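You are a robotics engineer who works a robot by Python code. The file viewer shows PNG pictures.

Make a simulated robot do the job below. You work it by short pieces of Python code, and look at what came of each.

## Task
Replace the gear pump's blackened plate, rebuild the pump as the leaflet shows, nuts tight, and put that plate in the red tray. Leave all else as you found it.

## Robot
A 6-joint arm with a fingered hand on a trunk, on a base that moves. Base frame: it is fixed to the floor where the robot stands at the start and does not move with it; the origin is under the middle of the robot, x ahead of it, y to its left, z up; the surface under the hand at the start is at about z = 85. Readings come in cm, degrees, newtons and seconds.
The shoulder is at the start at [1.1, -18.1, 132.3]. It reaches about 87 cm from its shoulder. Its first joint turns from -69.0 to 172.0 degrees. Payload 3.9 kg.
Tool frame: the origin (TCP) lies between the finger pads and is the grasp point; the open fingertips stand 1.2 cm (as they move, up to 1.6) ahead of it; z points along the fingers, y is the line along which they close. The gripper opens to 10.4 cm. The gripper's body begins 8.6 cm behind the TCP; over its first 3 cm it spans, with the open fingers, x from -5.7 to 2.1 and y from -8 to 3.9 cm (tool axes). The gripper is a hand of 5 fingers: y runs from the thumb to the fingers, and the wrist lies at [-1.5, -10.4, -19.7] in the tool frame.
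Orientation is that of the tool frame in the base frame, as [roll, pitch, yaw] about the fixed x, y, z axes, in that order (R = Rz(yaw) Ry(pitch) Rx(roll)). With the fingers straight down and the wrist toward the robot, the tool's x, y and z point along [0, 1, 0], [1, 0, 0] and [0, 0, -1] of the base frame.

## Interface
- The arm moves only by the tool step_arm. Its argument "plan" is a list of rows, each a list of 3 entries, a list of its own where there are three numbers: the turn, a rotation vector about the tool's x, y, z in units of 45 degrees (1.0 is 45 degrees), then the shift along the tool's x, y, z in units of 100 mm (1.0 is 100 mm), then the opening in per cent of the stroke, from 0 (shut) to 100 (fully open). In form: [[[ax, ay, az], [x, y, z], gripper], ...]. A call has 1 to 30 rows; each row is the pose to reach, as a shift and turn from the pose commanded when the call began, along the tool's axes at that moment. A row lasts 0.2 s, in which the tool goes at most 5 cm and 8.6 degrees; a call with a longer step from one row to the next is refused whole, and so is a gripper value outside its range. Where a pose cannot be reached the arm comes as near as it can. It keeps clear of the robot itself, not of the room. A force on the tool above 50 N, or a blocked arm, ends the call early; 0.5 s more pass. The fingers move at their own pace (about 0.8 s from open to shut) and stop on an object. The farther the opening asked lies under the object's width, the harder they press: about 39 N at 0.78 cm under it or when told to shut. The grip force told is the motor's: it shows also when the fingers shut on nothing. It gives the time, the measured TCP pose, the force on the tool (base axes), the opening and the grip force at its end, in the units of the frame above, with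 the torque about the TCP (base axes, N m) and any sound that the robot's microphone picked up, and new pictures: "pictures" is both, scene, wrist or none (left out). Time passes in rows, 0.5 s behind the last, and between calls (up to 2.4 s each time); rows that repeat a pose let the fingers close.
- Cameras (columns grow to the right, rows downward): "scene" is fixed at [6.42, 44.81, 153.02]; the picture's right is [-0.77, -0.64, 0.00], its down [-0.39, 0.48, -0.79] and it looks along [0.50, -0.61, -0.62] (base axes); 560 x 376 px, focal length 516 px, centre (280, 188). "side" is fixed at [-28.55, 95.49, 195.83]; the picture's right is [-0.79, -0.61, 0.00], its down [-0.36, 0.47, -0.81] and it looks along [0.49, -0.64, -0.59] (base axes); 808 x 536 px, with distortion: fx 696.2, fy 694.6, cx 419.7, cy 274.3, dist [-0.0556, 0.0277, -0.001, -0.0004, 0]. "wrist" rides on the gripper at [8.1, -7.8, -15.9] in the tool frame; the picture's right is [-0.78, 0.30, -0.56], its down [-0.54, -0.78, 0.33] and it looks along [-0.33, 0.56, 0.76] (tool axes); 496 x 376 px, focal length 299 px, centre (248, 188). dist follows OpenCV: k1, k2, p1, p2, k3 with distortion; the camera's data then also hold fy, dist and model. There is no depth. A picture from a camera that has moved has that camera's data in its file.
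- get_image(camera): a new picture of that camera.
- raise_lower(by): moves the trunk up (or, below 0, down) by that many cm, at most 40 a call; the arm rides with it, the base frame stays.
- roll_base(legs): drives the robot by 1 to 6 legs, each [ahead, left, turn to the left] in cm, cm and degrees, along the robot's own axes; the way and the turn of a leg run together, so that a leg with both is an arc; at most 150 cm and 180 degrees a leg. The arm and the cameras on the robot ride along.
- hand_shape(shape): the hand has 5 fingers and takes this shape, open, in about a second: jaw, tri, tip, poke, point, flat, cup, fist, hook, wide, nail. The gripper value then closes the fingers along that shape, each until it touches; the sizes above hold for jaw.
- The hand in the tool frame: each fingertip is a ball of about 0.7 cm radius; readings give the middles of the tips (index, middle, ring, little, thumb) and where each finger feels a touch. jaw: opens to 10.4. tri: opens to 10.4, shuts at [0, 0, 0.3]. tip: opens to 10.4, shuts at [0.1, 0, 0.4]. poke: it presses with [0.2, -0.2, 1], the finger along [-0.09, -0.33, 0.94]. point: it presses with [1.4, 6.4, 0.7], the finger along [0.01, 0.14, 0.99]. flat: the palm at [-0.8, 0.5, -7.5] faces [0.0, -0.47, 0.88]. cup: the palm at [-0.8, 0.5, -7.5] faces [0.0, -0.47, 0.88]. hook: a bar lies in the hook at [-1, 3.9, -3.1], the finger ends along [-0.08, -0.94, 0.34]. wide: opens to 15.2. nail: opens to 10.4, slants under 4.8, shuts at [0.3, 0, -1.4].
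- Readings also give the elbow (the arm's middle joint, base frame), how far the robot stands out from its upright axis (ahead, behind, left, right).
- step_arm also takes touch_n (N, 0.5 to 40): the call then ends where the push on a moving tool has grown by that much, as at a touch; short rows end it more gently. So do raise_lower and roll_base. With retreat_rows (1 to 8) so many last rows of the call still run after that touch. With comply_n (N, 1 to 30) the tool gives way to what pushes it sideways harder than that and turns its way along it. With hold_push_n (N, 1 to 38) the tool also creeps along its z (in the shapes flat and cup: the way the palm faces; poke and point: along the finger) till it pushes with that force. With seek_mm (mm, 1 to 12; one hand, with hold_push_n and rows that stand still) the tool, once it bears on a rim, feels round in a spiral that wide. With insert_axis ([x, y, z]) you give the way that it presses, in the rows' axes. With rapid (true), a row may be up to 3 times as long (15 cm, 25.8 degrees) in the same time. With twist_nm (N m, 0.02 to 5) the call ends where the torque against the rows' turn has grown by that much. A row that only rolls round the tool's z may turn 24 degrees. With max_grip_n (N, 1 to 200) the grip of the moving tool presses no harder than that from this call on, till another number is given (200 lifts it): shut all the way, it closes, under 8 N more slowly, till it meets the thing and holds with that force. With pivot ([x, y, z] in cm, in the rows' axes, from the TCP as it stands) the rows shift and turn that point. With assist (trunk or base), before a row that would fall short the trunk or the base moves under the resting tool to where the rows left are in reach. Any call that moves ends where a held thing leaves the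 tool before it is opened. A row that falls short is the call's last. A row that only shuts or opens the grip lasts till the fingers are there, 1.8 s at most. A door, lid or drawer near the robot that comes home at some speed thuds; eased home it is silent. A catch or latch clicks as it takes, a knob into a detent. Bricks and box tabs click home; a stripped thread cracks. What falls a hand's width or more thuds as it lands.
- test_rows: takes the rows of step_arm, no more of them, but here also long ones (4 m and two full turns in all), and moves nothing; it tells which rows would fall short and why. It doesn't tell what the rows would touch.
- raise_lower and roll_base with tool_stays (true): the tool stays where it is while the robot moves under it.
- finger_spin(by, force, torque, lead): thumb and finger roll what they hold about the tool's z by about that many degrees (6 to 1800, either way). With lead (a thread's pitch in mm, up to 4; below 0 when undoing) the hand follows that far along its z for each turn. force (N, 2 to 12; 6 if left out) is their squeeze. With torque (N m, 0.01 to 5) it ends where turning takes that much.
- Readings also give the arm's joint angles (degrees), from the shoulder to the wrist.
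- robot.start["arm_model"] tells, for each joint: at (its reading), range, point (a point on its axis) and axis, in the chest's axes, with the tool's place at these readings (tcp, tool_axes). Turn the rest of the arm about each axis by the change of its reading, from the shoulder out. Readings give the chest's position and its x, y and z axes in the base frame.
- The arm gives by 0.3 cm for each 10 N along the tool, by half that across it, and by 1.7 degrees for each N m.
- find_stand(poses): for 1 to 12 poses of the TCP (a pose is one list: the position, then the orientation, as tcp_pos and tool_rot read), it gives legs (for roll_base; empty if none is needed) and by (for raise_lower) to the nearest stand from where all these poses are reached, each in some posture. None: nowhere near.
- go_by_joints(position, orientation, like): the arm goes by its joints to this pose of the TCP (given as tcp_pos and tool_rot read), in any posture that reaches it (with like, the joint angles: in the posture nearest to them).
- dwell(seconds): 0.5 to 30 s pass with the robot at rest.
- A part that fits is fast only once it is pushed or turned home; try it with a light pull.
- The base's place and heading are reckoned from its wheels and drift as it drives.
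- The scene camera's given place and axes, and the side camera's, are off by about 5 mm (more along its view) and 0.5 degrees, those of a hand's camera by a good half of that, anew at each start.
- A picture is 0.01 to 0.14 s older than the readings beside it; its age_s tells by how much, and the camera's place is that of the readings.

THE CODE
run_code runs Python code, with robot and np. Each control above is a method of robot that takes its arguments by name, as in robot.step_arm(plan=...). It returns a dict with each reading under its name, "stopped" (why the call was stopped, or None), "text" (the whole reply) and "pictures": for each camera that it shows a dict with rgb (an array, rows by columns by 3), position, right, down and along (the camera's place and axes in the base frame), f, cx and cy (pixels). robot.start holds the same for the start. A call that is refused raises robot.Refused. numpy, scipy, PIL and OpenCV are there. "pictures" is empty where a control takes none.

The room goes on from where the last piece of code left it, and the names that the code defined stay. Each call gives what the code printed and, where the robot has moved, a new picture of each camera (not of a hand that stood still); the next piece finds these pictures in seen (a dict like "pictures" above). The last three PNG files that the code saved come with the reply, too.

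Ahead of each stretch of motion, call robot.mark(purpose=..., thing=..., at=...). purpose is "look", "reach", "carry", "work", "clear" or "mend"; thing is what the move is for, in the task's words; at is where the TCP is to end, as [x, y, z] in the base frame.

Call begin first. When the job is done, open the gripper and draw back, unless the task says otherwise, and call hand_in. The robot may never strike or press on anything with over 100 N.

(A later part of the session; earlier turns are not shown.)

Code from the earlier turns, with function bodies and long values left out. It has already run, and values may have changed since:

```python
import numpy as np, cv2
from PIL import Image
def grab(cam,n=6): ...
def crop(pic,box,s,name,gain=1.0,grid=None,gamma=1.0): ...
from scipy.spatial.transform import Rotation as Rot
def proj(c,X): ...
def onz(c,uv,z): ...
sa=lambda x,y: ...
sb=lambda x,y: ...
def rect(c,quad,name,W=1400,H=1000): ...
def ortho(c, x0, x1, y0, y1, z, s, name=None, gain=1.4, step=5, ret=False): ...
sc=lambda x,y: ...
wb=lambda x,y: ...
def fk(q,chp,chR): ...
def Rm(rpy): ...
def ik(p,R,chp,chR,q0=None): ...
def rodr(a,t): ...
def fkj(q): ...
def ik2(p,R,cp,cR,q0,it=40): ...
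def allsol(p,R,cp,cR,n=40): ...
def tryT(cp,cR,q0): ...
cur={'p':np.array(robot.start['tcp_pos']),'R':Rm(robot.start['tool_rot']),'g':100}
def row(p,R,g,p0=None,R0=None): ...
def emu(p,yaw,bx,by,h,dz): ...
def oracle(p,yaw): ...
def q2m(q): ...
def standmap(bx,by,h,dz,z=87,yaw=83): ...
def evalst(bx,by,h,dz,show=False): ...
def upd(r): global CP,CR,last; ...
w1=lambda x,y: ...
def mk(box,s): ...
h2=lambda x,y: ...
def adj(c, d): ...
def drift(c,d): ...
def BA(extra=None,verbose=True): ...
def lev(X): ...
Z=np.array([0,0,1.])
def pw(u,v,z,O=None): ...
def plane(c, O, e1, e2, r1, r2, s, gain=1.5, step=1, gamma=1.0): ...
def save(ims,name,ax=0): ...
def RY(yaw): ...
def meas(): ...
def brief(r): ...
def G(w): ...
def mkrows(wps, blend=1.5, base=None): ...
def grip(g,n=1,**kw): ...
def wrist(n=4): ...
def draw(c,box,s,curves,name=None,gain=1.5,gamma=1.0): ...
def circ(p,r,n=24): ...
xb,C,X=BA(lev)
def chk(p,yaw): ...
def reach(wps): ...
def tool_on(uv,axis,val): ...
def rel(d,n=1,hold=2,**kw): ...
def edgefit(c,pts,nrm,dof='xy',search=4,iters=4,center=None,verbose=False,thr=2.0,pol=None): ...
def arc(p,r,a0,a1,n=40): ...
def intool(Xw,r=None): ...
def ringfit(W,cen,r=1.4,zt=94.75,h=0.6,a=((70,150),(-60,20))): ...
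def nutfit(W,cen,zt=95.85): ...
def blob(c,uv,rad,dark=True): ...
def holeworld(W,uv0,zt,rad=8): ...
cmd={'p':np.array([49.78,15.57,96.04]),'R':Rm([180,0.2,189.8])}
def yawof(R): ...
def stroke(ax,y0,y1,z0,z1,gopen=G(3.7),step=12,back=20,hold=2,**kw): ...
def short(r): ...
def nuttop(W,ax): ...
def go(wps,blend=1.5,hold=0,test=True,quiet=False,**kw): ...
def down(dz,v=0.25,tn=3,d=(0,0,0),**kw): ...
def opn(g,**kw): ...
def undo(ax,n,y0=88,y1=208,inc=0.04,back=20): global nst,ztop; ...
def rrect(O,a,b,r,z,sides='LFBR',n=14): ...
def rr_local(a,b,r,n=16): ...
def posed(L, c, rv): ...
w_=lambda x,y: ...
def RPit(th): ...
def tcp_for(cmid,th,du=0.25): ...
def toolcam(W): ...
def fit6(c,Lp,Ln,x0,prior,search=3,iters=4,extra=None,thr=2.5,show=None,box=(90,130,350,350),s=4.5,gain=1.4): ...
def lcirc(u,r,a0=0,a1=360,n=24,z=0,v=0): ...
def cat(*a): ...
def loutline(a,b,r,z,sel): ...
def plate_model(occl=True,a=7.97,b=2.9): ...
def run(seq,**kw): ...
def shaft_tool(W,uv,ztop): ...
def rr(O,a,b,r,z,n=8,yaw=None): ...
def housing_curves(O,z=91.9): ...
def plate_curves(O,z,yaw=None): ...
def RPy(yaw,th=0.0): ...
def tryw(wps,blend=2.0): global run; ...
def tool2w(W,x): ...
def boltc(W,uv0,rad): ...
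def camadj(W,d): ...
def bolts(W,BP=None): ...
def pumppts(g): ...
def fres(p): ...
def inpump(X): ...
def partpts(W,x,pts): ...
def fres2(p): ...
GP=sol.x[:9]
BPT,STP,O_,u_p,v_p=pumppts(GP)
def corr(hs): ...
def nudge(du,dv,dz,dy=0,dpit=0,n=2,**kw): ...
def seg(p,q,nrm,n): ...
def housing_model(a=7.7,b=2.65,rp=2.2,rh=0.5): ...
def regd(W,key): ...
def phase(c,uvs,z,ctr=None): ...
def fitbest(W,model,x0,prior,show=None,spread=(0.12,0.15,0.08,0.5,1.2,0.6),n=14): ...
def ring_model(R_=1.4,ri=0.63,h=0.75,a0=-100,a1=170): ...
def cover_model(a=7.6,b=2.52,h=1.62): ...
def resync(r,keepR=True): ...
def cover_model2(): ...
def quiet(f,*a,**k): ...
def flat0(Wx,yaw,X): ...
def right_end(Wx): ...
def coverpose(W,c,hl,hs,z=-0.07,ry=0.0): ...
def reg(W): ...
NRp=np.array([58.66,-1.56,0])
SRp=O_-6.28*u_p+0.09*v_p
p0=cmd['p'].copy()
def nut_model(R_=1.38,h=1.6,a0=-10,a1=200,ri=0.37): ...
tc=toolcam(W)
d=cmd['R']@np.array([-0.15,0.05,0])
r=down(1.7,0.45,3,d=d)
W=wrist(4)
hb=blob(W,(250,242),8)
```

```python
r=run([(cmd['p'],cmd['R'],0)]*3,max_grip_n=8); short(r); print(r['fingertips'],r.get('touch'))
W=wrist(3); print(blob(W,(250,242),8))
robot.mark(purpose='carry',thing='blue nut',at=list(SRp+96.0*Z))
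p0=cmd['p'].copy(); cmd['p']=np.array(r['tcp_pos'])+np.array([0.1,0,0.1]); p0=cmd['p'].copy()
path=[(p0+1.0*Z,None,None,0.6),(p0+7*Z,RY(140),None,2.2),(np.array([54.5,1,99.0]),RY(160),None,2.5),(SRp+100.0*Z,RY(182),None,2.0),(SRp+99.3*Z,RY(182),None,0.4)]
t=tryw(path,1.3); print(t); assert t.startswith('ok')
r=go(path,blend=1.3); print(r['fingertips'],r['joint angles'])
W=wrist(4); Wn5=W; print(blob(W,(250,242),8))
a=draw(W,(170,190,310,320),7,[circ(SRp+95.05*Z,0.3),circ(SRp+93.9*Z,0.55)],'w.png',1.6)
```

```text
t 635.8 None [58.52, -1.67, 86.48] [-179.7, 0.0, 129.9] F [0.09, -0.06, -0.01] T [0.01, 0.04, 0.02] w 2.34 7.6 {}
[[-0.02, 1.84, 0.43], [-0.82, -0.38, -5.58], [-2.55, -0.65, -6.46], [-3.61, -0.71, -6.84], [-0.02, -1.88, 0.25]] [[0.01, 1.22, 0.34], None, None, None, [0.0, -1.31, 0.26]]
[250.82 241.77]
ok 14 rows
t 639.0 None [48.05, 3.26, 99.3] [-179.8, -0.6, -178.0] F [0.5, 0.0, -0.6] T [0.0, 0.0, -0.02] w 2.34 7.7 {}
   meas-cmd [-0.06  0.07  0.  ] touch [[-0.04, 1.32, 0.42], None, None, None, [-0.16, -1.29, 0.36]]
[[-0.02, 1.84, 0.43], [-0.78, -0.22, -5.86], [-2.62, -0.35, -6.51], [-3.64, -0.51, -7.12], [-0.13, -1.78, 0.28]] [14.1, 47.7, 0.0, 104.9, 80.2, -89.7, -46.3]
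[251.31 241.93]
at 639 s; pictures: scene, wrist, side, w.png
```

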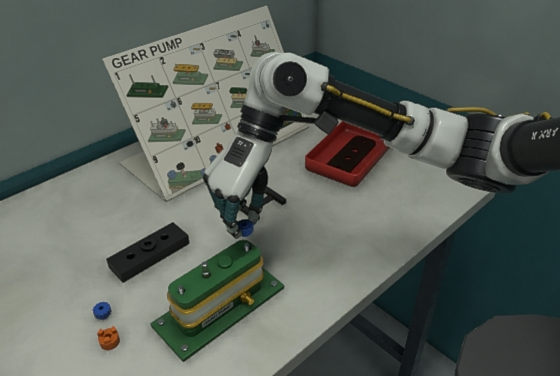

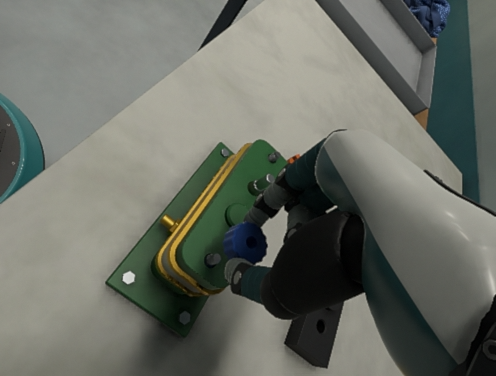

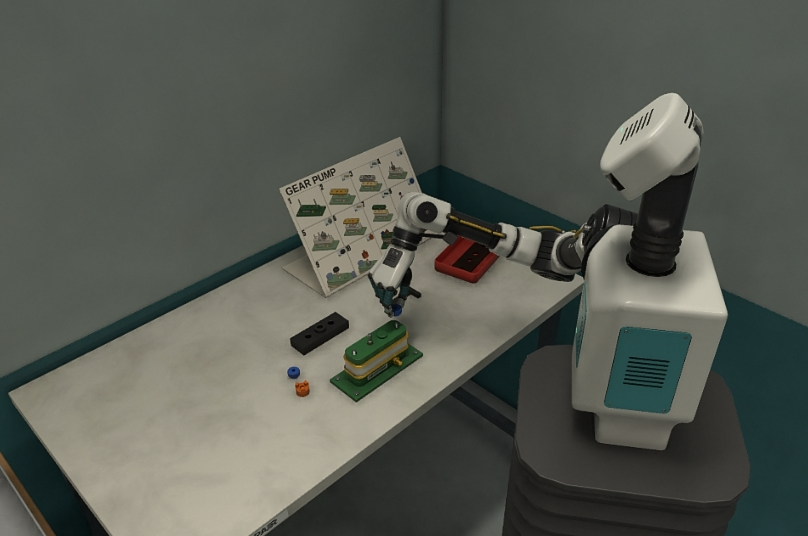

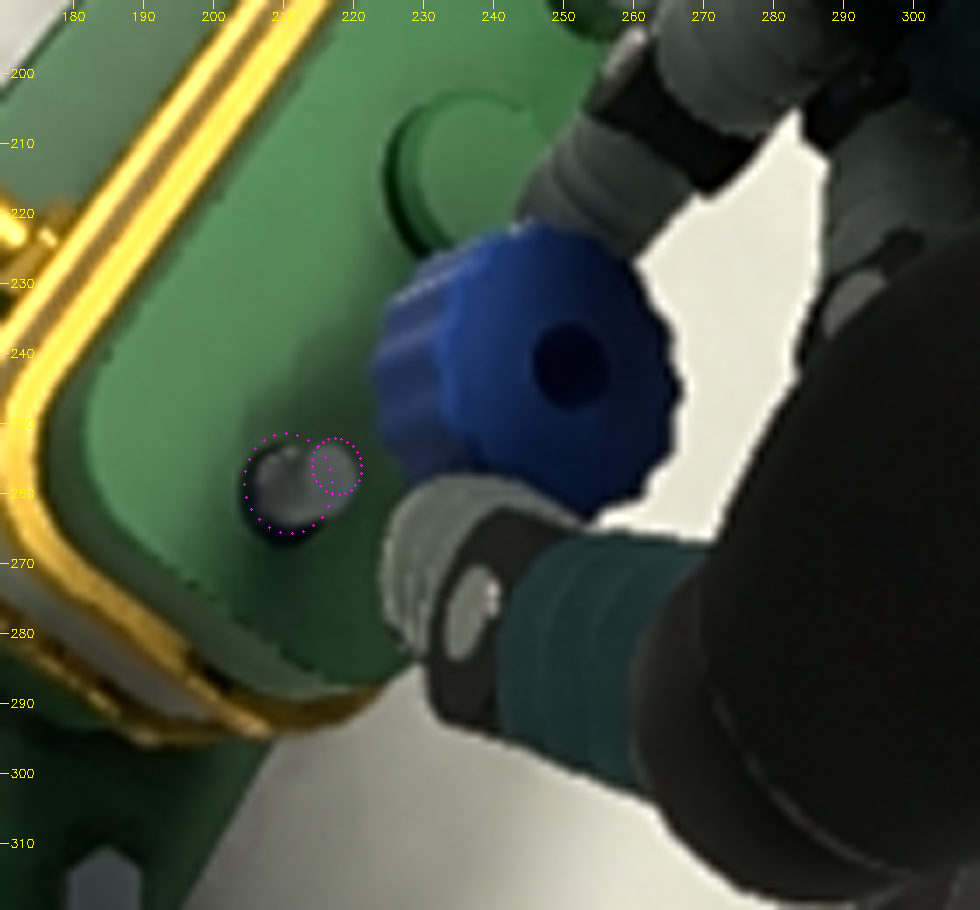

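```python
def bolts(W,BP=None):
    out=[]
    for i,(su,sv) in enumerate([(1,1),(1,-1),(-1,-1),(-1,1)]):
        X=BPT[i]; uv=proj(W,X[None])[0]
        dist=np.dot(X-np.array(W['position']),W['along']); rad=0.6*W['f']/dist
        o=boltc(W,uv,rad)
        if o is None: continue
        c_,rr_=o
        if np.linalg.norm(c_-uv)<4.5 and 0.8<rr_/rad<1.12: out.append((i,c_,rr_/rad))
    return out
if len(BPT)==3: BPT=np.vstack([BPT,O_-GP[3]*u_p+GP[4]*v_p+GP[5]*Z])
print([(i,np.round(c_,1),round(q,2)) for i,c_,q in bolts(W)])
c=reg(W); print(c['tcp'],c['rot'])
tc=toolcam(W); Rt=Rot.from_euler('xyz',c['rot'],degrees=True).as_matrix()
Xs=onz(c,(216.8,257.2),95.05); print('stud',Xs,inpump(Xs))
for z in [-0.2,-0.35,-0.5]:
    nt=onz(tc,(251.3,241.9),z); Xn=c['tcp']+Rt@(nt+np.array([0,0,1.7])); print(z,np.round(nt,2),'nut bottom',np.round(Xn,2),'err',np.round(Xs-Xn,2)[:2])
S=adj(grab('scene',5),xb[6:12])
off=np.array([-0.13,0.02,0])
b=draw(S,(228,210,268,260),18,[circ(Xs+off,0.3),circ(c['tcp']+Rt@onz(tc,(251.3,241.9),-0.35)+off,0.38),circ(c['tcp']+Rt@onz(tc,(251.3,241.9),-0.35)+off,1.38)],'s.png',1.8)
```

```text
[(2, array([128.3, 277.2]), np.float64(1.02)), (3, array([184.4, 317.4]), np.float64(1.03))]
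reg 2 [ 0.01  0.12 -0.03  0.05  0.    0.01]
[47.96  3.4  99.45] [-179.91   -0.76 -177.95]
stud [48.09  3.19 95.05] [-6.28  0.07 95.05]
-0.2 [-0.09  0.04 -0.2 ] nut bottom [48.03  3.44 97.94] err [ 0.06 -0.24]
-0.35 [-0.01 -0.04 -0.35] nut bottom [47.95  3.36 98.1 ] err [ 0.14 -0.16]
-0.5 [ 0.07 -0.12 -0.5 ] nut bottom [47.88  3.28 98.25] err [ 0.21 -0.08]
at 639 s; pictures: s.png
```

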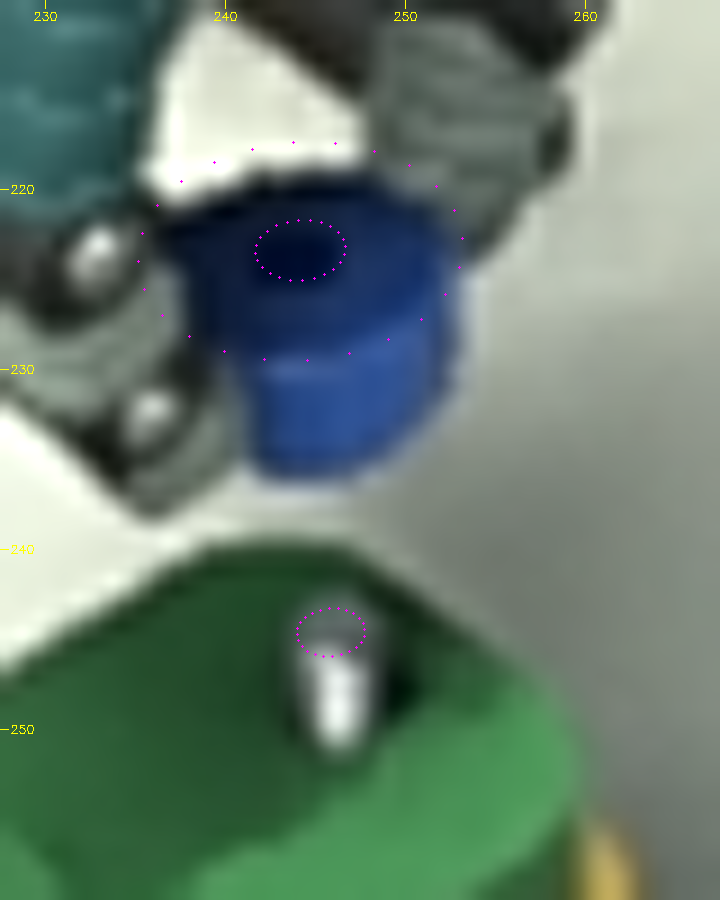

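```python
def nut_err(W,Xs,zt=-0.32):
    c=reg(W); Rt=Rot.from_euler('xyz',c['rot'],degrees=True).as_matrix()
    hb=blob(W,(251,242),8); nt=onz(toolcam(W),hb,zt); Xn=c['tcp']+Rt@(nt+np.array([0,0,1.7]))
    e=(Xs-Xn)[:2]; print('hole',np.round(hb,1),np.round(nt,2),'tcp',np.round(c['tcp'],2),'nut bottom',np.round(Xn,2),'err',np.round(e,2)); return e,c
r=down(2.2,0.5,3,d=np.array([0.12,-0.17,0]))
W=wrist(4); Wn6=W
e,c=nut_err(W,Xs)
S=adj(grab('scene',5),xb[6:12])
b=draw(S,(228,215,268,260),18,[circ(Xs+off,0.3),circ(Xs+off+2.3*Z,0.38)],'s.png',1.8)
a=draw(c,(170,190,310,320),7,[circ(Xs,0.3),circ(SRp+93.9*Z,0.55)],'w.png',1.6)
```

```text
t 640.5 None [48.17, 3.17, 97.01] [-179.9, -0.2, -178.0] F [0.2, 0.7, -0.2] T [0.02, 0.01, -0.05] w 2.34 8.0 {}
   touch [[-0.06, 1.28, 0.36], None, None, None, [0.01, -1.33, 0.26]]
reg 2 [ 0.02 -0.02  0.02 -0.01 -0.02  0.04]
hole [251.5 242. ] [-0.04 -0.02 -0.32] tcp [48.15  3.25 97.13] nut bottom [48.19  3.22 95.75] err [-0.1  -0.03]
at 640 s; pictures: scene, wrist, side, s.png, w.png
```

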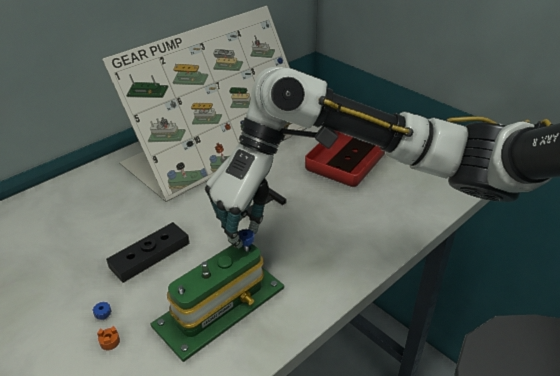

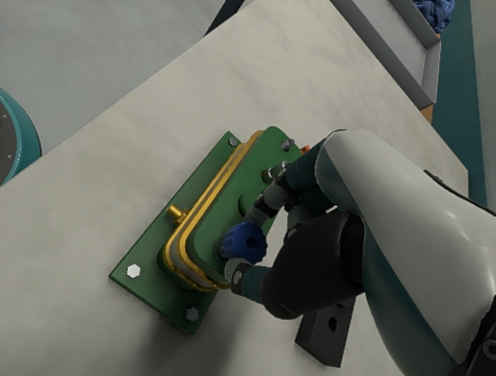

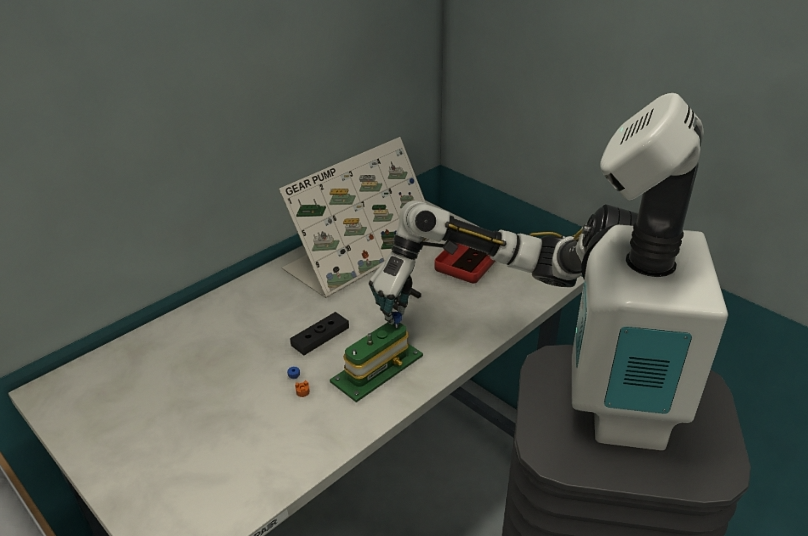

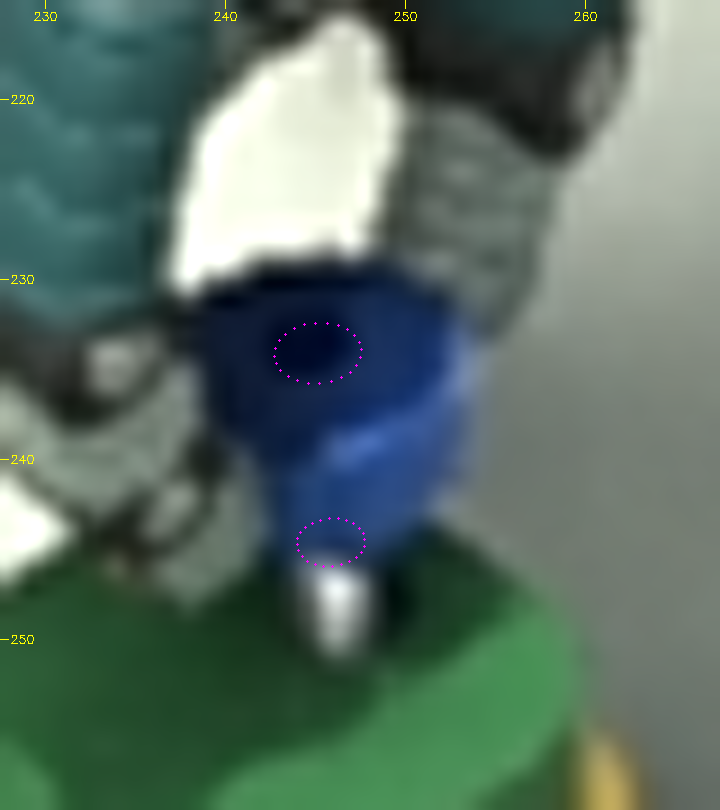

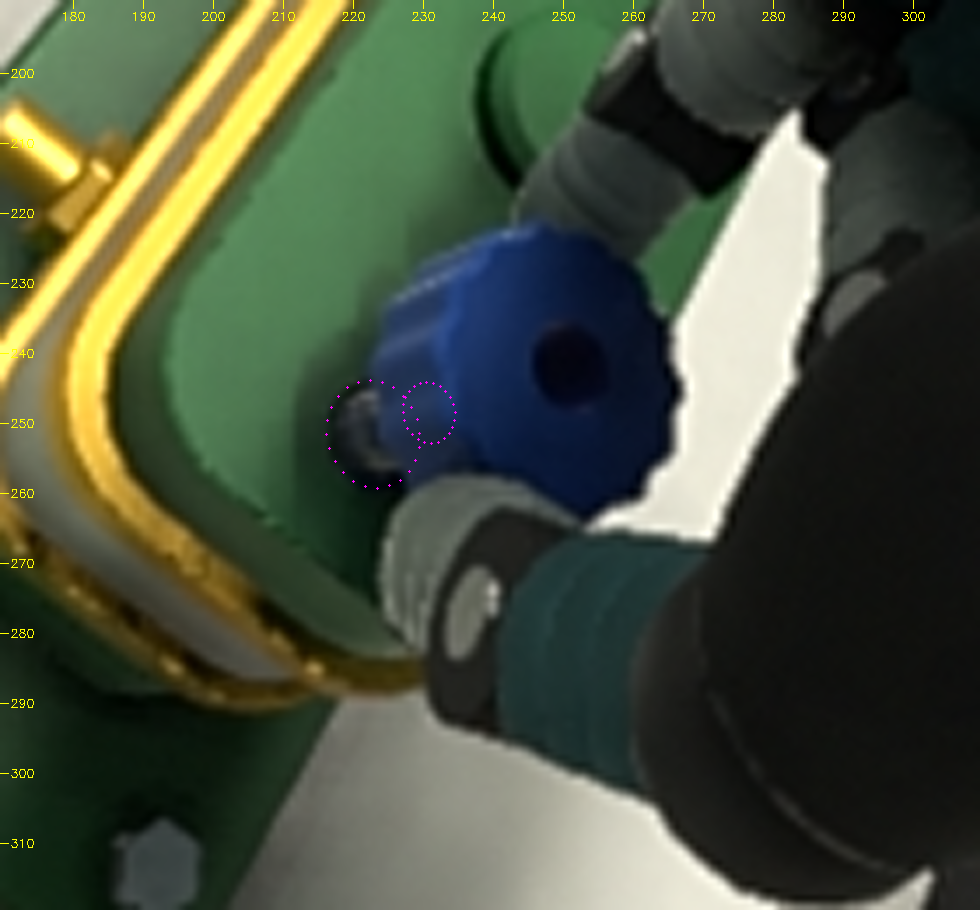

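```python
r=down(1.6,0.16,2.5,d=np.array([-0.09,-0.04,0]))
W=wrist(4); Wn7=W
e,c=nut_err(W,Xs)
S=adj(grab('scene',5),xb[6:12])
b=draw(S,(228,215,268,260),18,[circ(Xs+off+1.25*Z,0.38),circ(Xs+off+0.75*Z,0.38)],'s.png',1.8)
a=draw(c,(170,190,310,320),7,[circ(Xs+1.25*Z,0.38),circ(SRp+93.9*Z,0.55)],'w.png',1.6)
```

```text
t 642.8 stopped in row 9: the force on the tool changed by as much as was asked; the commanded pose now lies on the row's line, as far along as the tool got [48.14, 3.05, 95.99] [-179.9, -0.2, -178.1] F [-0.9, 0.0, -0.6] T [0.0, -0.01, 0.01] w 2.34 8.3 {}
   touch [[0.03, 1.31, 0.41], None, None, None, [-0.05, -1.26, 0.24]]
reg 2 [ 0.04  0.12 -0.02  0.03 -0.    0.01]
hole [251.2 242.1] [-0.02 -0.04 -0.32] tcp [48.03  3.17 96.03] nut bottom [48.05  3.13 94.65] err [0.04 0.07]
at 643 s; pictures: scene, wrist, side, s.png, w.png
```

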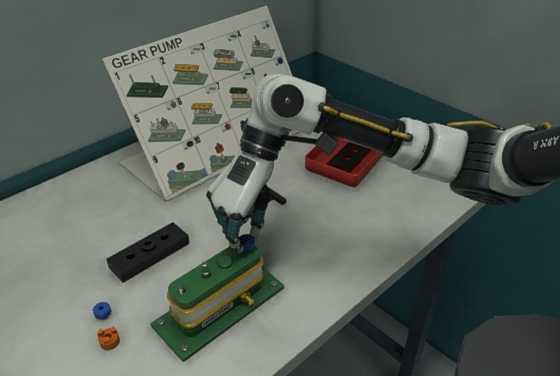

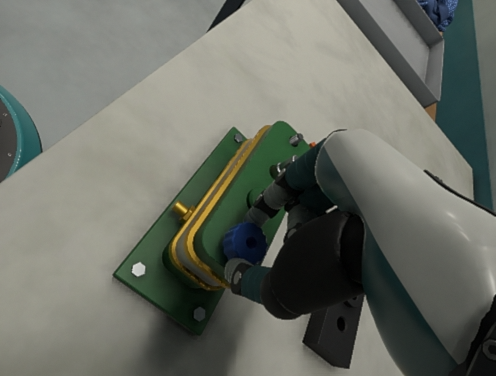

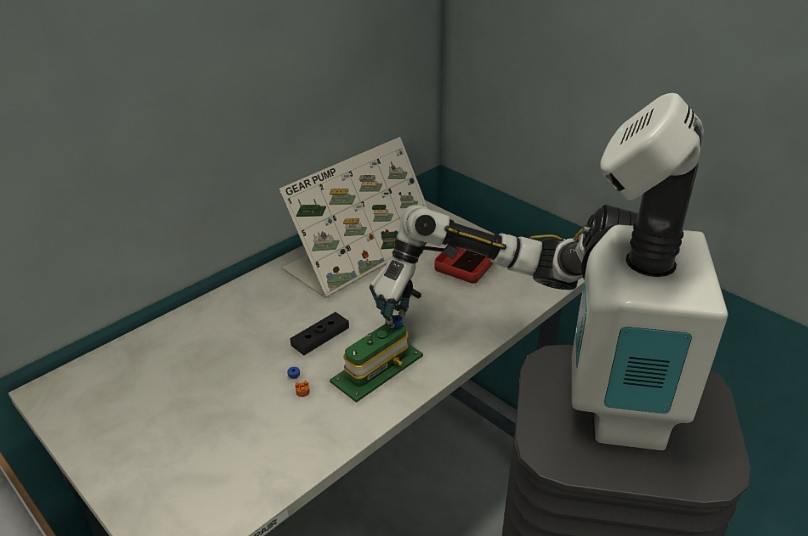

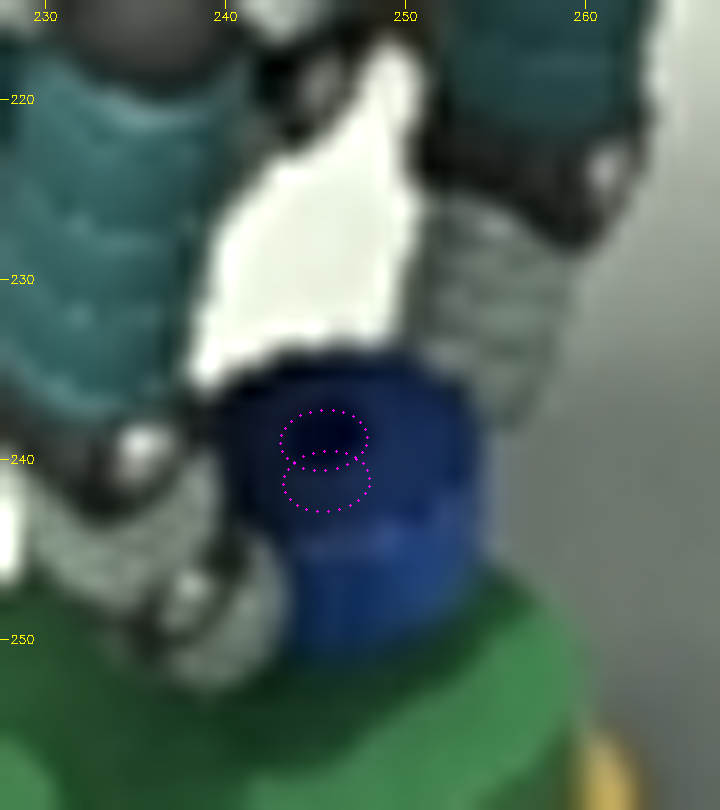

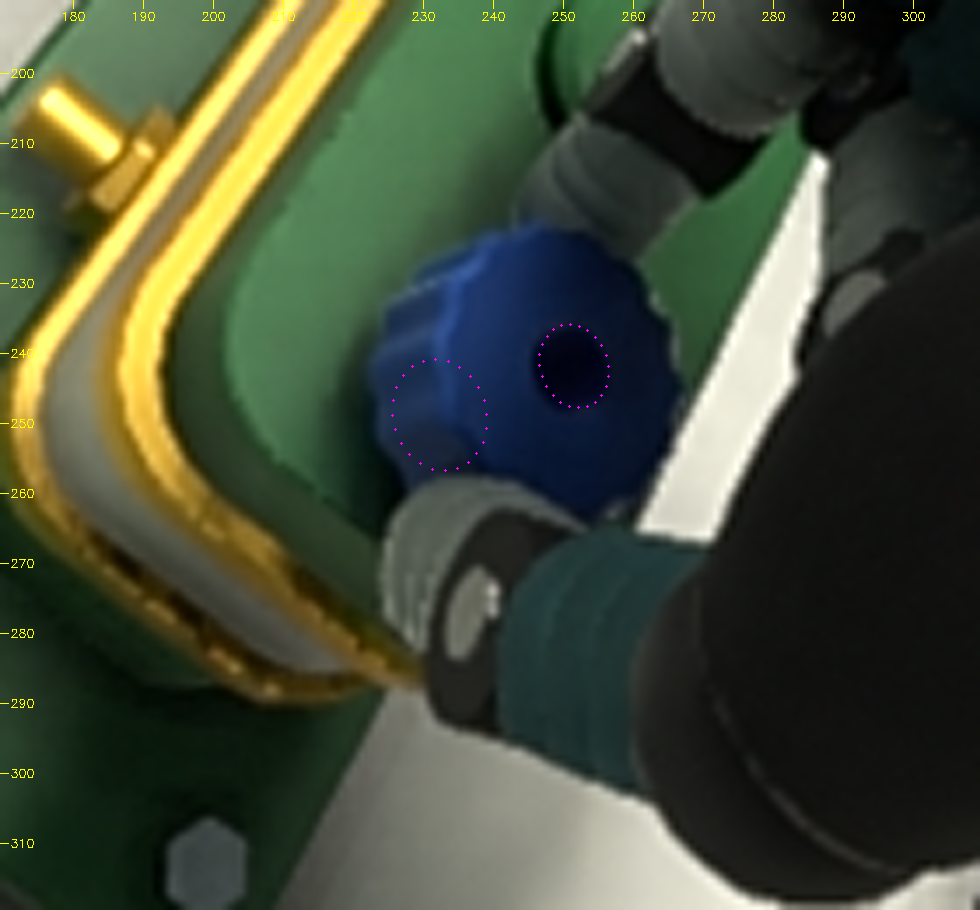

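```python
robot.mark(purpose='work',thing='blue nut',at=list(SRp+95.5*Z))
AXR=cmd['p'].copy(); print(AXR, yawof(cmd['R']))
def turnrows(ax,y0,y1,z0,z1,step=12,g=0):
    n=int(np.ceil(abs(y1-y0)/step))
    return [(np.array([ax[0],ax[1],z0+(z1-z0)*i/n]),RY(y0+(y1-y0)*i/n),g) for i in range(1,n+1)]
z0=AXR[2]
seq=[(AXR-0.08*Z,RY(182),0)]+turnrows(AXR,182,38,z0-0.08,z0-0.16)
r=run(seq,twist_nm=0.2); short(r); print(r['fingertips'],r.get('touch'))
W=wrist(4); Wn8=W
print(blob(W,(251,242),8))
S=adj(grab('scene',5),xb[6:12])
b=draw(S,(228,215,268,260),18,[circ(Xs+off+1.25*Z,0.38),circ(Xs+off+0.75*Z,0.38)],'s.png',1.8)
a=crop(W,(170,190,310,320),7,'w.png',1.6,10)
```

```text
[48.14  2.98 95.99] 181.99999999999997
t 645.9 None [48.14, 3.09, 95.9] [179.6, 0.1, 37.9] F [0.8, 1.1, 2.4] T [0.0, 0.0, 0.02] w 2.48 8.0 {}
[[0.09, 1.71, 0.46], [-0.78, -0.22, -5.86], [-2.62, -0.35, -6.51], [-3.64, -0.51, -7.12], [-0.03, -1.91, 0.27]] [[0.02, 1.28, 0.24], None, None, None, [-0.01, -1.31, 0.24]]
[250.37 241.64]
at 646 s; pictures: scene, wrist, side, s.png, w.png
```

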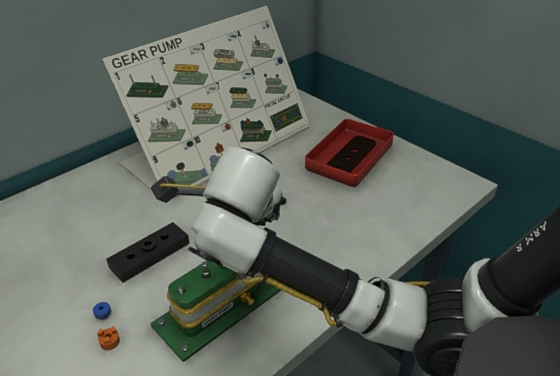

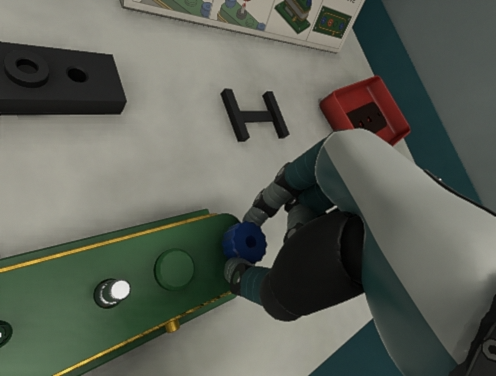

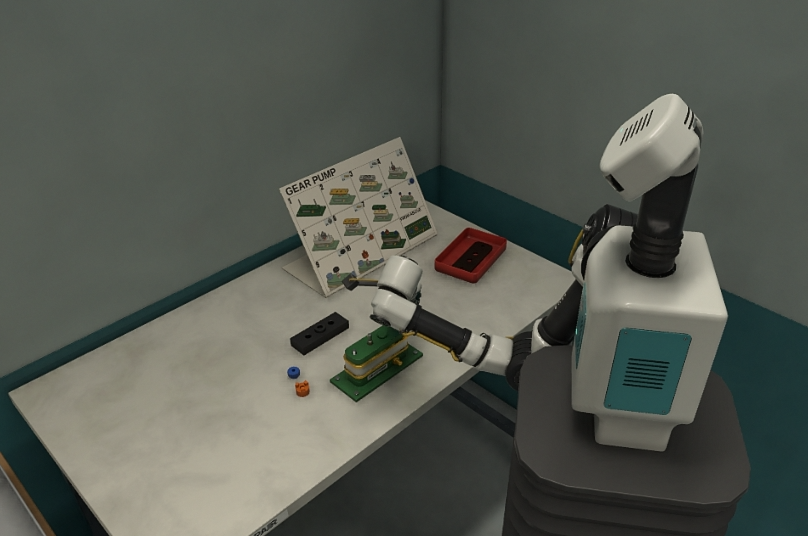

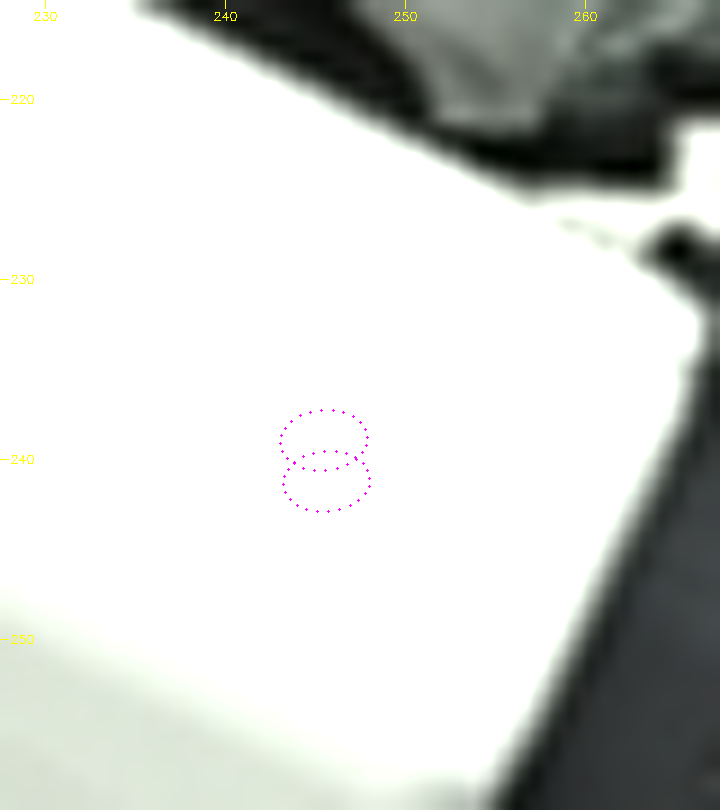

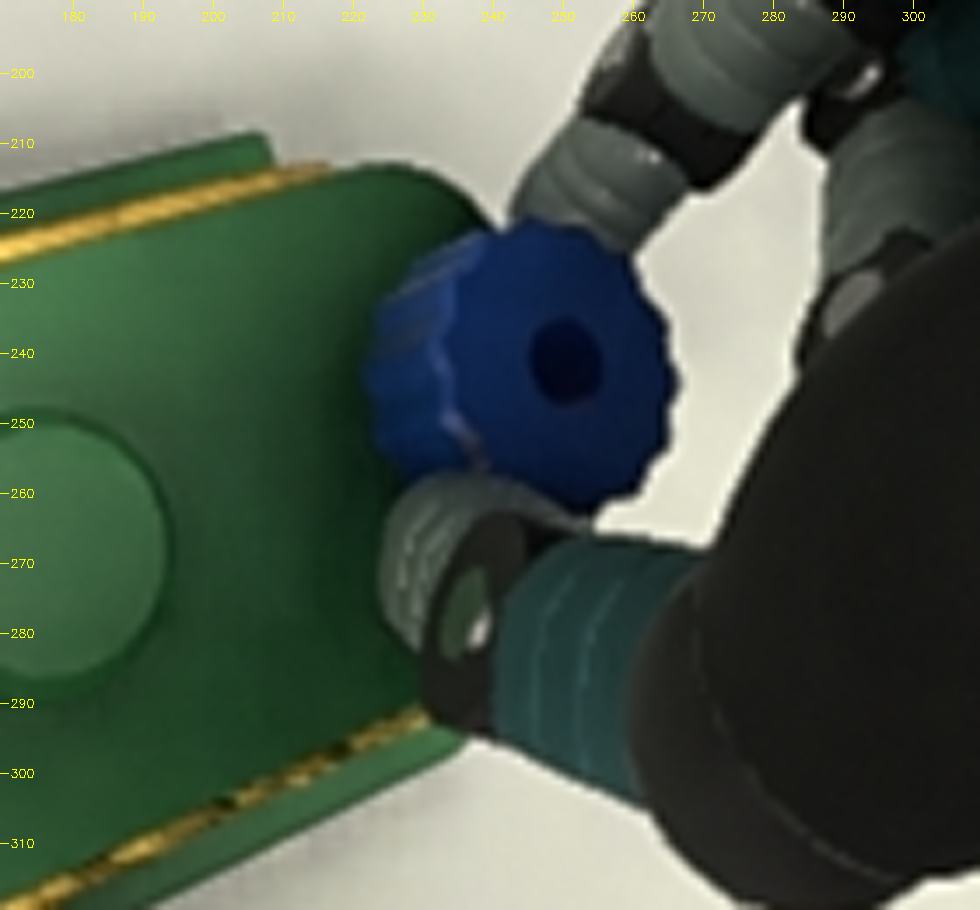

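```python
GO=G(3.75)
def back(ax,y1,z1,step=20):
    y0=yawof(cmd['R']); z0=cmd['p'][2]
    if y0<y1-200: y0+=360
    seq=[(cmd['p'].copy(),cmd['R'].copy(),GO)]+turnrows(ax,y0,y1,z0,z1,step,GO)
    return run(seq)
def fwd(ax,y1,dz,step=12,**kw):
    y0=yawof(cmd['R']); z0=cmd['p'][2]
    if y0<y1: y0+=360
    seq=[(cmd['p'].copy(),cmd['R'].copy(),0)]+turnrows(ax,y0,y1,z0,z0-dz,step,0)
    return run(seq,**kw)
def holez(uv0,Xaxis,n=4):
    S=adj(grab('scene',n),xb[6:12]); im=S['f32'].astype(float)
    x0,y0=uv0; xs=np.arange(int(x0)-5,int(x0)+7); ys=np.arange(int(y0)-5,int(y0)+6)
    sub=im[np.ix_(ys,xs)][...,2]; XX,YY=np.meshgrid(xs,ys); c_=np.array(uv0,float)
    for it in range(4):
        d=np.hypot(XX-c_[0],(YY-c_[1])*1.4); bg=np.median(sub[(d>3.2)&(d<4.5)])
        w=np.clip(bg-sub-0.15*bg,0,None)*(d<3.4); c_=np.array([(w*XX).sum(),(w*YY).sum()])/w.sum()
    return c_,S
hR=np.array([245.7,238.8]); LOG=[]
def cycle(ax,yhi,ylo,dz,h0,**kw):
    r=back(ax,yhi,cmd['p'][2])
    h,S=holez(h0,None); Wx=wrist(2); hb=blob(Wx,(251,242),8)
    r2=fwd(ax,ylo,dz,**kw)
    print('scene hole',np.round(h,2),'wrist hole',np.round(hb,1),'| end',r2['stopped'] and r2['stopped'][:40],r2['tcp_pos'],r2['tool_rot'][2],'F',r2['ft_force'],'T',r2['torque'],'w',r2['grip_width'],'t',r2['t'],[l for l in r2['text'].split('\n') if 'sound' in l or 'hear' in l])
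    LOG.append((h,hb,r2['torque'],r2['tool_rot'][2])); return h,S,r2
cmd['p'][2]+=0.0
for k in range(3):
    hR,S,r=cycle(AXR,184,36,0.045,hR,twist_nm=0.2)
    if r['stopped']: break
b=draw(S,(228,215,268,260),18,[circ(Xs+off+1.25*Z,0.38),circ(Xs+off+0.75*Z,0.38)],'s.png',1.8)
```

```text
scene hole [245.21 238.96] wrist hole [252.  242.8] | end None [48.12, 3.1, 95.69] 35.6 F [2.1, 1.4, 1.4] T [-0.01, -0.01, 0.03] w 2.05 t 653.2 []
scene hole [245.33 239.06] wrist hole [251.8 240.9] | end None [48.18, 2.95, 95.74] 35.7 F [2.7, 1.6, 0.6] T [0.03, 0.0, 0.0] w 2.26 t 660.5 []
scene hole [245.34 239.13] wrist hole [251.1 242.7] | end None [48.09, 3.07, 95.59] 35.6 F [1.2, 0.0, -0.1] T [0.0, -0.02, 0.02] w 2.11 t 667.2 []
at 667 s; pictures: scene, wrist, side, s.png
```

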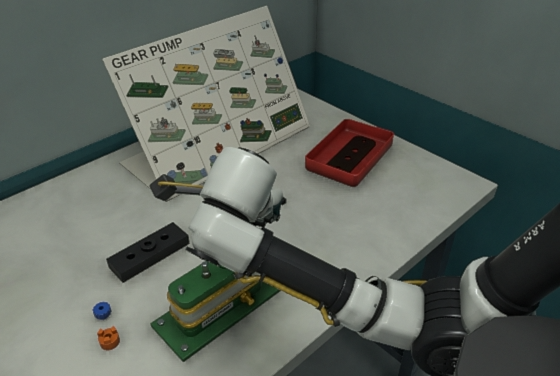

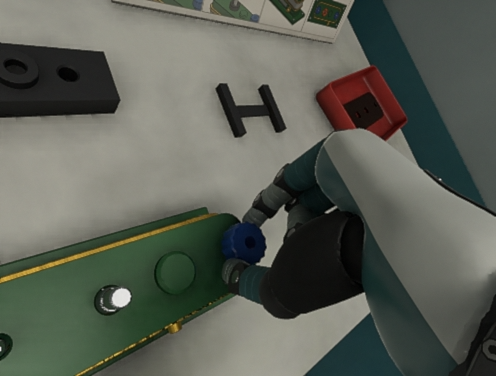

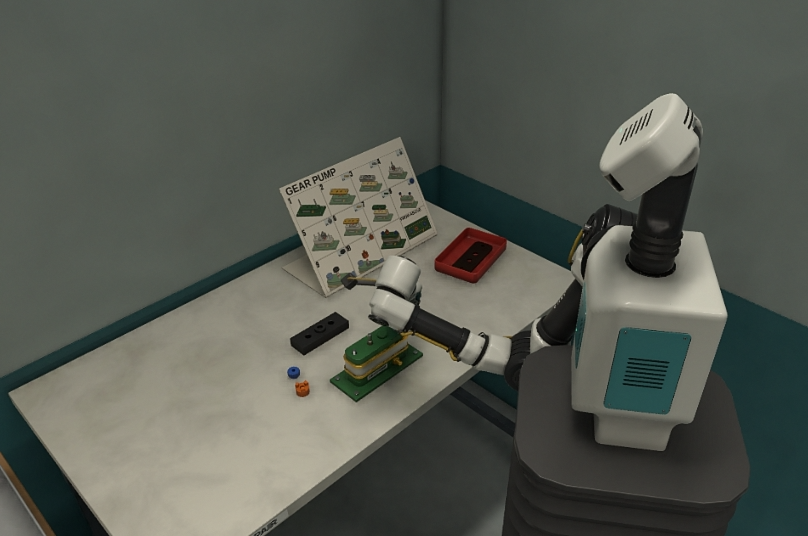

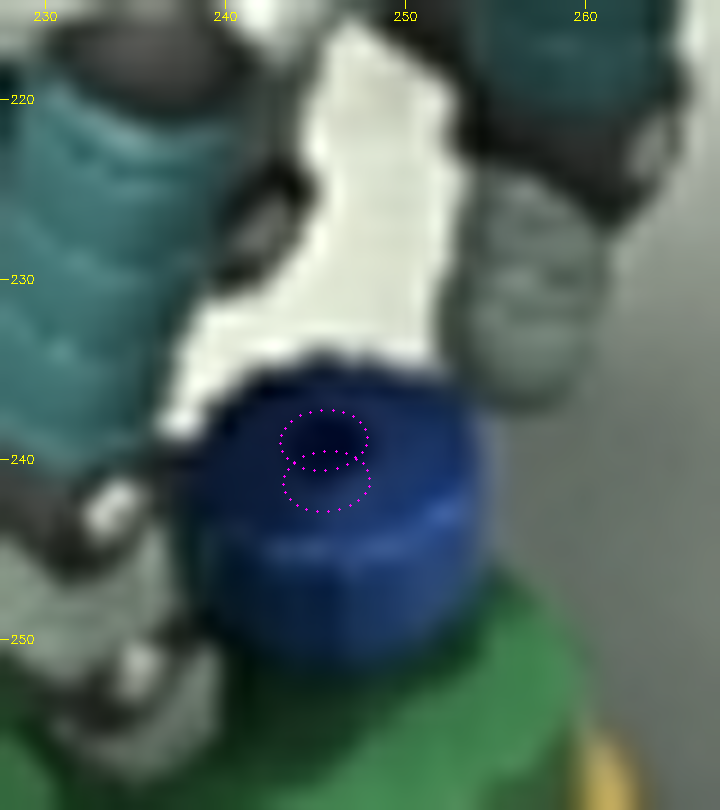

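```python
SS=[S]
for k in range(3):
    hR,S,r=cycle(AXR,184,36,0.04,hR,twist_nm=0.2); SS.append(S)
    if r['stopped']: break
A=[np.array(draw(s_,(232,228,260,256),12,[circ(Xs+off+1.25*Z,0.38),circ(Xs+off+0.75*Z,0.38)],None,2.0)) for s_ in SS]
Image.fromarray(np.hstack(A)).save('s.png')
```

```text
scene hole [245.44 239.34] wrist hole [251.3 242.4] | end None [48.11, 2.99, 95.48] 35.6 F [2.3, -0.1, 1.7] T [-0.05, 0.01, 0.02] w 1.91 t 674.3 []
scene hole [245.23 239.45] wrist hole [250.9 242.3] | end None [48.29, 3.06, 95.62] 35.7 F [6.4, 1.7, -0.9] T [0.03, 0.0, 0.03] w 2.3 t 681.2 []
scene hole [245.43 239.92] wrist hole [250.5 242.7] | end None [48.19, 3.07, 95.53] 35.7 F [2.6, 0.8, 0.9] T [0.03, 0.0, -0.03] w 2.0 t 688.6 []
at 689 s; pictures: scene, wrist, side, s.png
```

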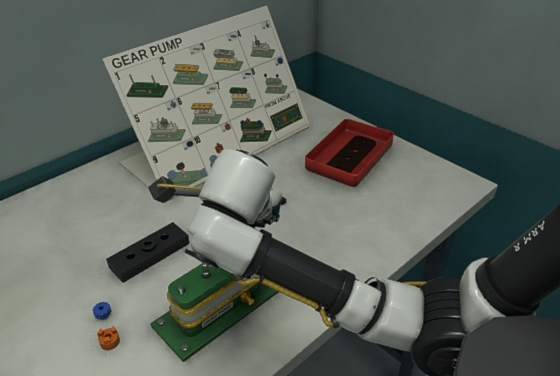

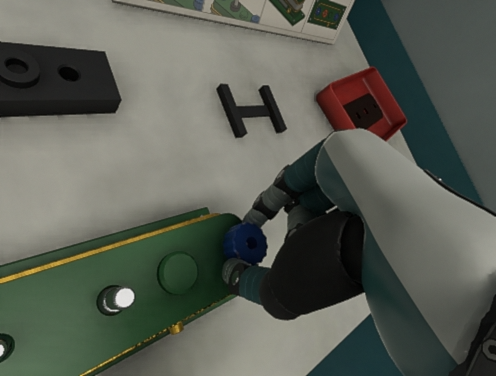

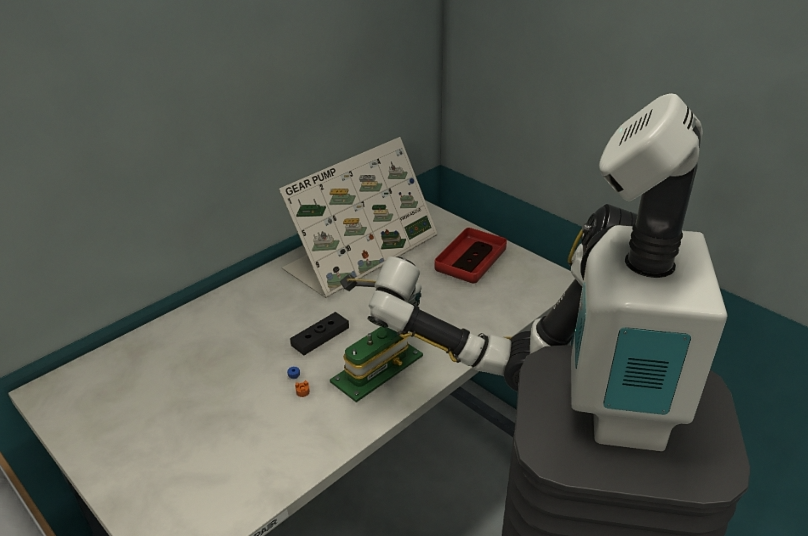

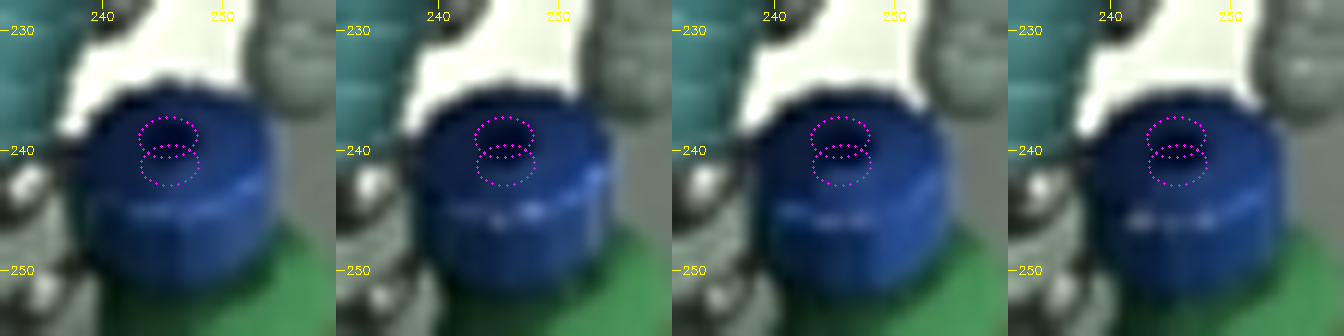

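```python
AXR=AXR+np.array([0.07,0.03,0]); SS=[]
for k in range(4):
    hR,S,r=cycle(AXR,184,36,0.035,hR,twist_nm=0.13); SS.append(S)
    if r['stopped'] or abs(r['torque'][2])>0.1: break
A=[np.array(draw(s_,(232,228,260,256),12,[circ(Xs+off+1.25*Z,0.38),circ(Xs+off+0.75*Z,0.38)],None,2.0)) for s_ in SS]
Image.fromarray(np.hstack(A)).save('s.png')
```

```text
scene hole [244.51 239.78] wrist hole [250.1 242.1] | end None [48.16, 3.05, 95.56] 35.9 F [-0.8, 0.6, 0.1] T [-0.01, 0.02, 0.0] w 2.07 t 695.9 []
scene hole [245.42 240.29] wrist hole [249.  241.4] | end None [48.15, 3.05, 95.56] 36.0 F [0.6, 1.9, -0.1] T [0.0, 0.03, 0.01] w 2.22 t 702.5 []
scene hole [245.19 240.58] wrist hole [249.1 242.1] | end None [48.13, 3.11, 95.46] 35.7 F [0.7, -0.7, 0.0] T [0.02, -0.03, 0.04] w 2.09 t 709.1 []
scene hole [245.18 240.79] wrist hole [249.3 242.7] | end stopped in row 14: the torque grew by th [48.22, 2.92, 95.38] 50.0 F [1.0, 0.0, -0.5] T [0.0, -0.04, 0.16] w 1.93 t 716.5 []
at 717 s; pictures: scene, wrist, side, s.png
```

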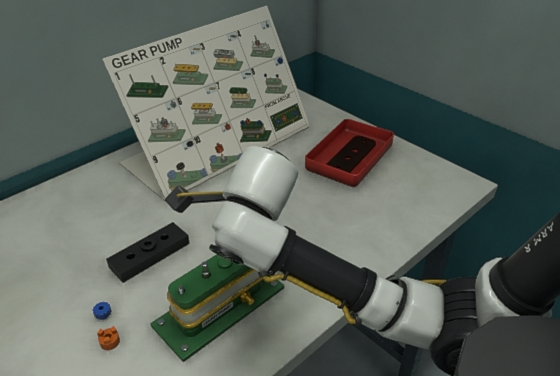

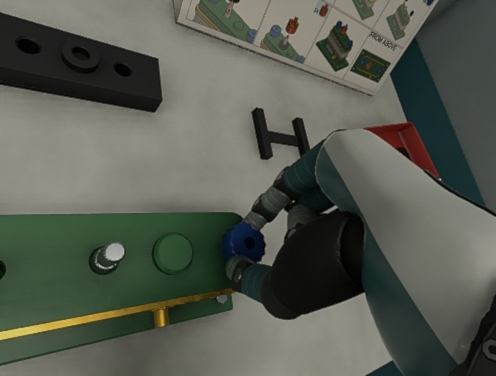

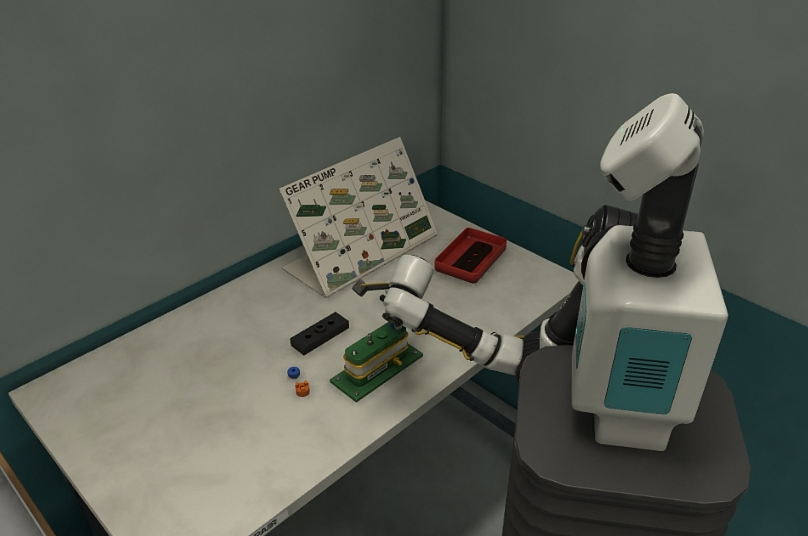

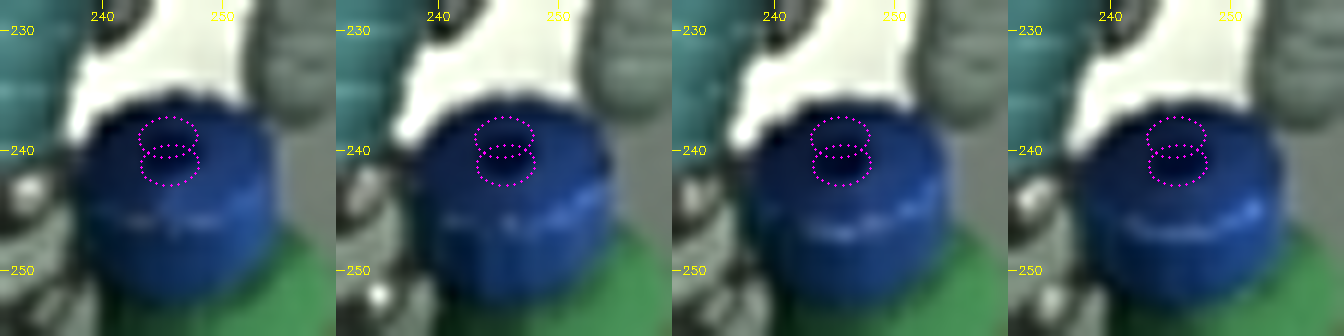

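```python
print(last['text'].split('\n')[-1]); print(cmd['p'],yawof(cmd['R']),last['fingertips'])
Wt0=wrist(4)
cmd['p'][:2]=AXR[:2]; cmd['R']=RY(50.0)
z0=cmd['p'][2]
seq=[(cmd['p'].copy(),RY(50),0)]+turnrows(AXR,50,35,z0,z0,2.5)+[(cmd['p'].copy(),RY(35),0)]*2
r=run(seq,twist_nm=0.22,max_grip_n=13); short(r); print(r['fingertips'],r.get('touch')); print([l for l in r['text'].split('\n')[-3:]])
Wt1=wrist(4)
A=[np.array(crop(w_,(205,205,290,285),7,'x.png',2.2,10,0.8)) for w_ in [Wt0,Wt1]]
Image.fromarray(np.hstack(A)).save('x.png')
```

```text
stopped in row 14: the torque grew by the amount asked; the commanded pose is now the measured one
[48.22  2.92 95.38] 49.99999999999999 [[-0.01, 1.38, 0.26], [-0.86, -0.17, -5.78], [-2.43, -0.34, -6.58], [-3.62, -0.66, -6.96], [-0.03, -1.62, 0.19]]
t 718.5 None [48.35, 2.96, 95.44] [-180.0, 0.1, 35.0] F [-0.57, -1.33, 1.28] T [0.01, 0.01, 0.2] w 1.7 13.0 {}
[[0.11, 1.23, 0.34], [-0.86, -0.17, -5.78], [-2.43, -0.34, -6.58], [-3.62, -0.66, -6.96], [-0.21, -1.63, 0.17]] [[0.16, 1.15, 0.32], None, None, None, [-0.07, -1.42, 0.17]]
['stands out: [46.3, 31.5, 28.9, 39.1]', 'chest position: [-8.29, 12.31, 132.42]', 'chest axes: [[0.887, 0.4618, -0.0036], [-0.4618, 0.887, 0.0023], [0.0042, -0.0004, 1.0]]']
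at 719 s; pictures: scene, wrist, side, x.png
```

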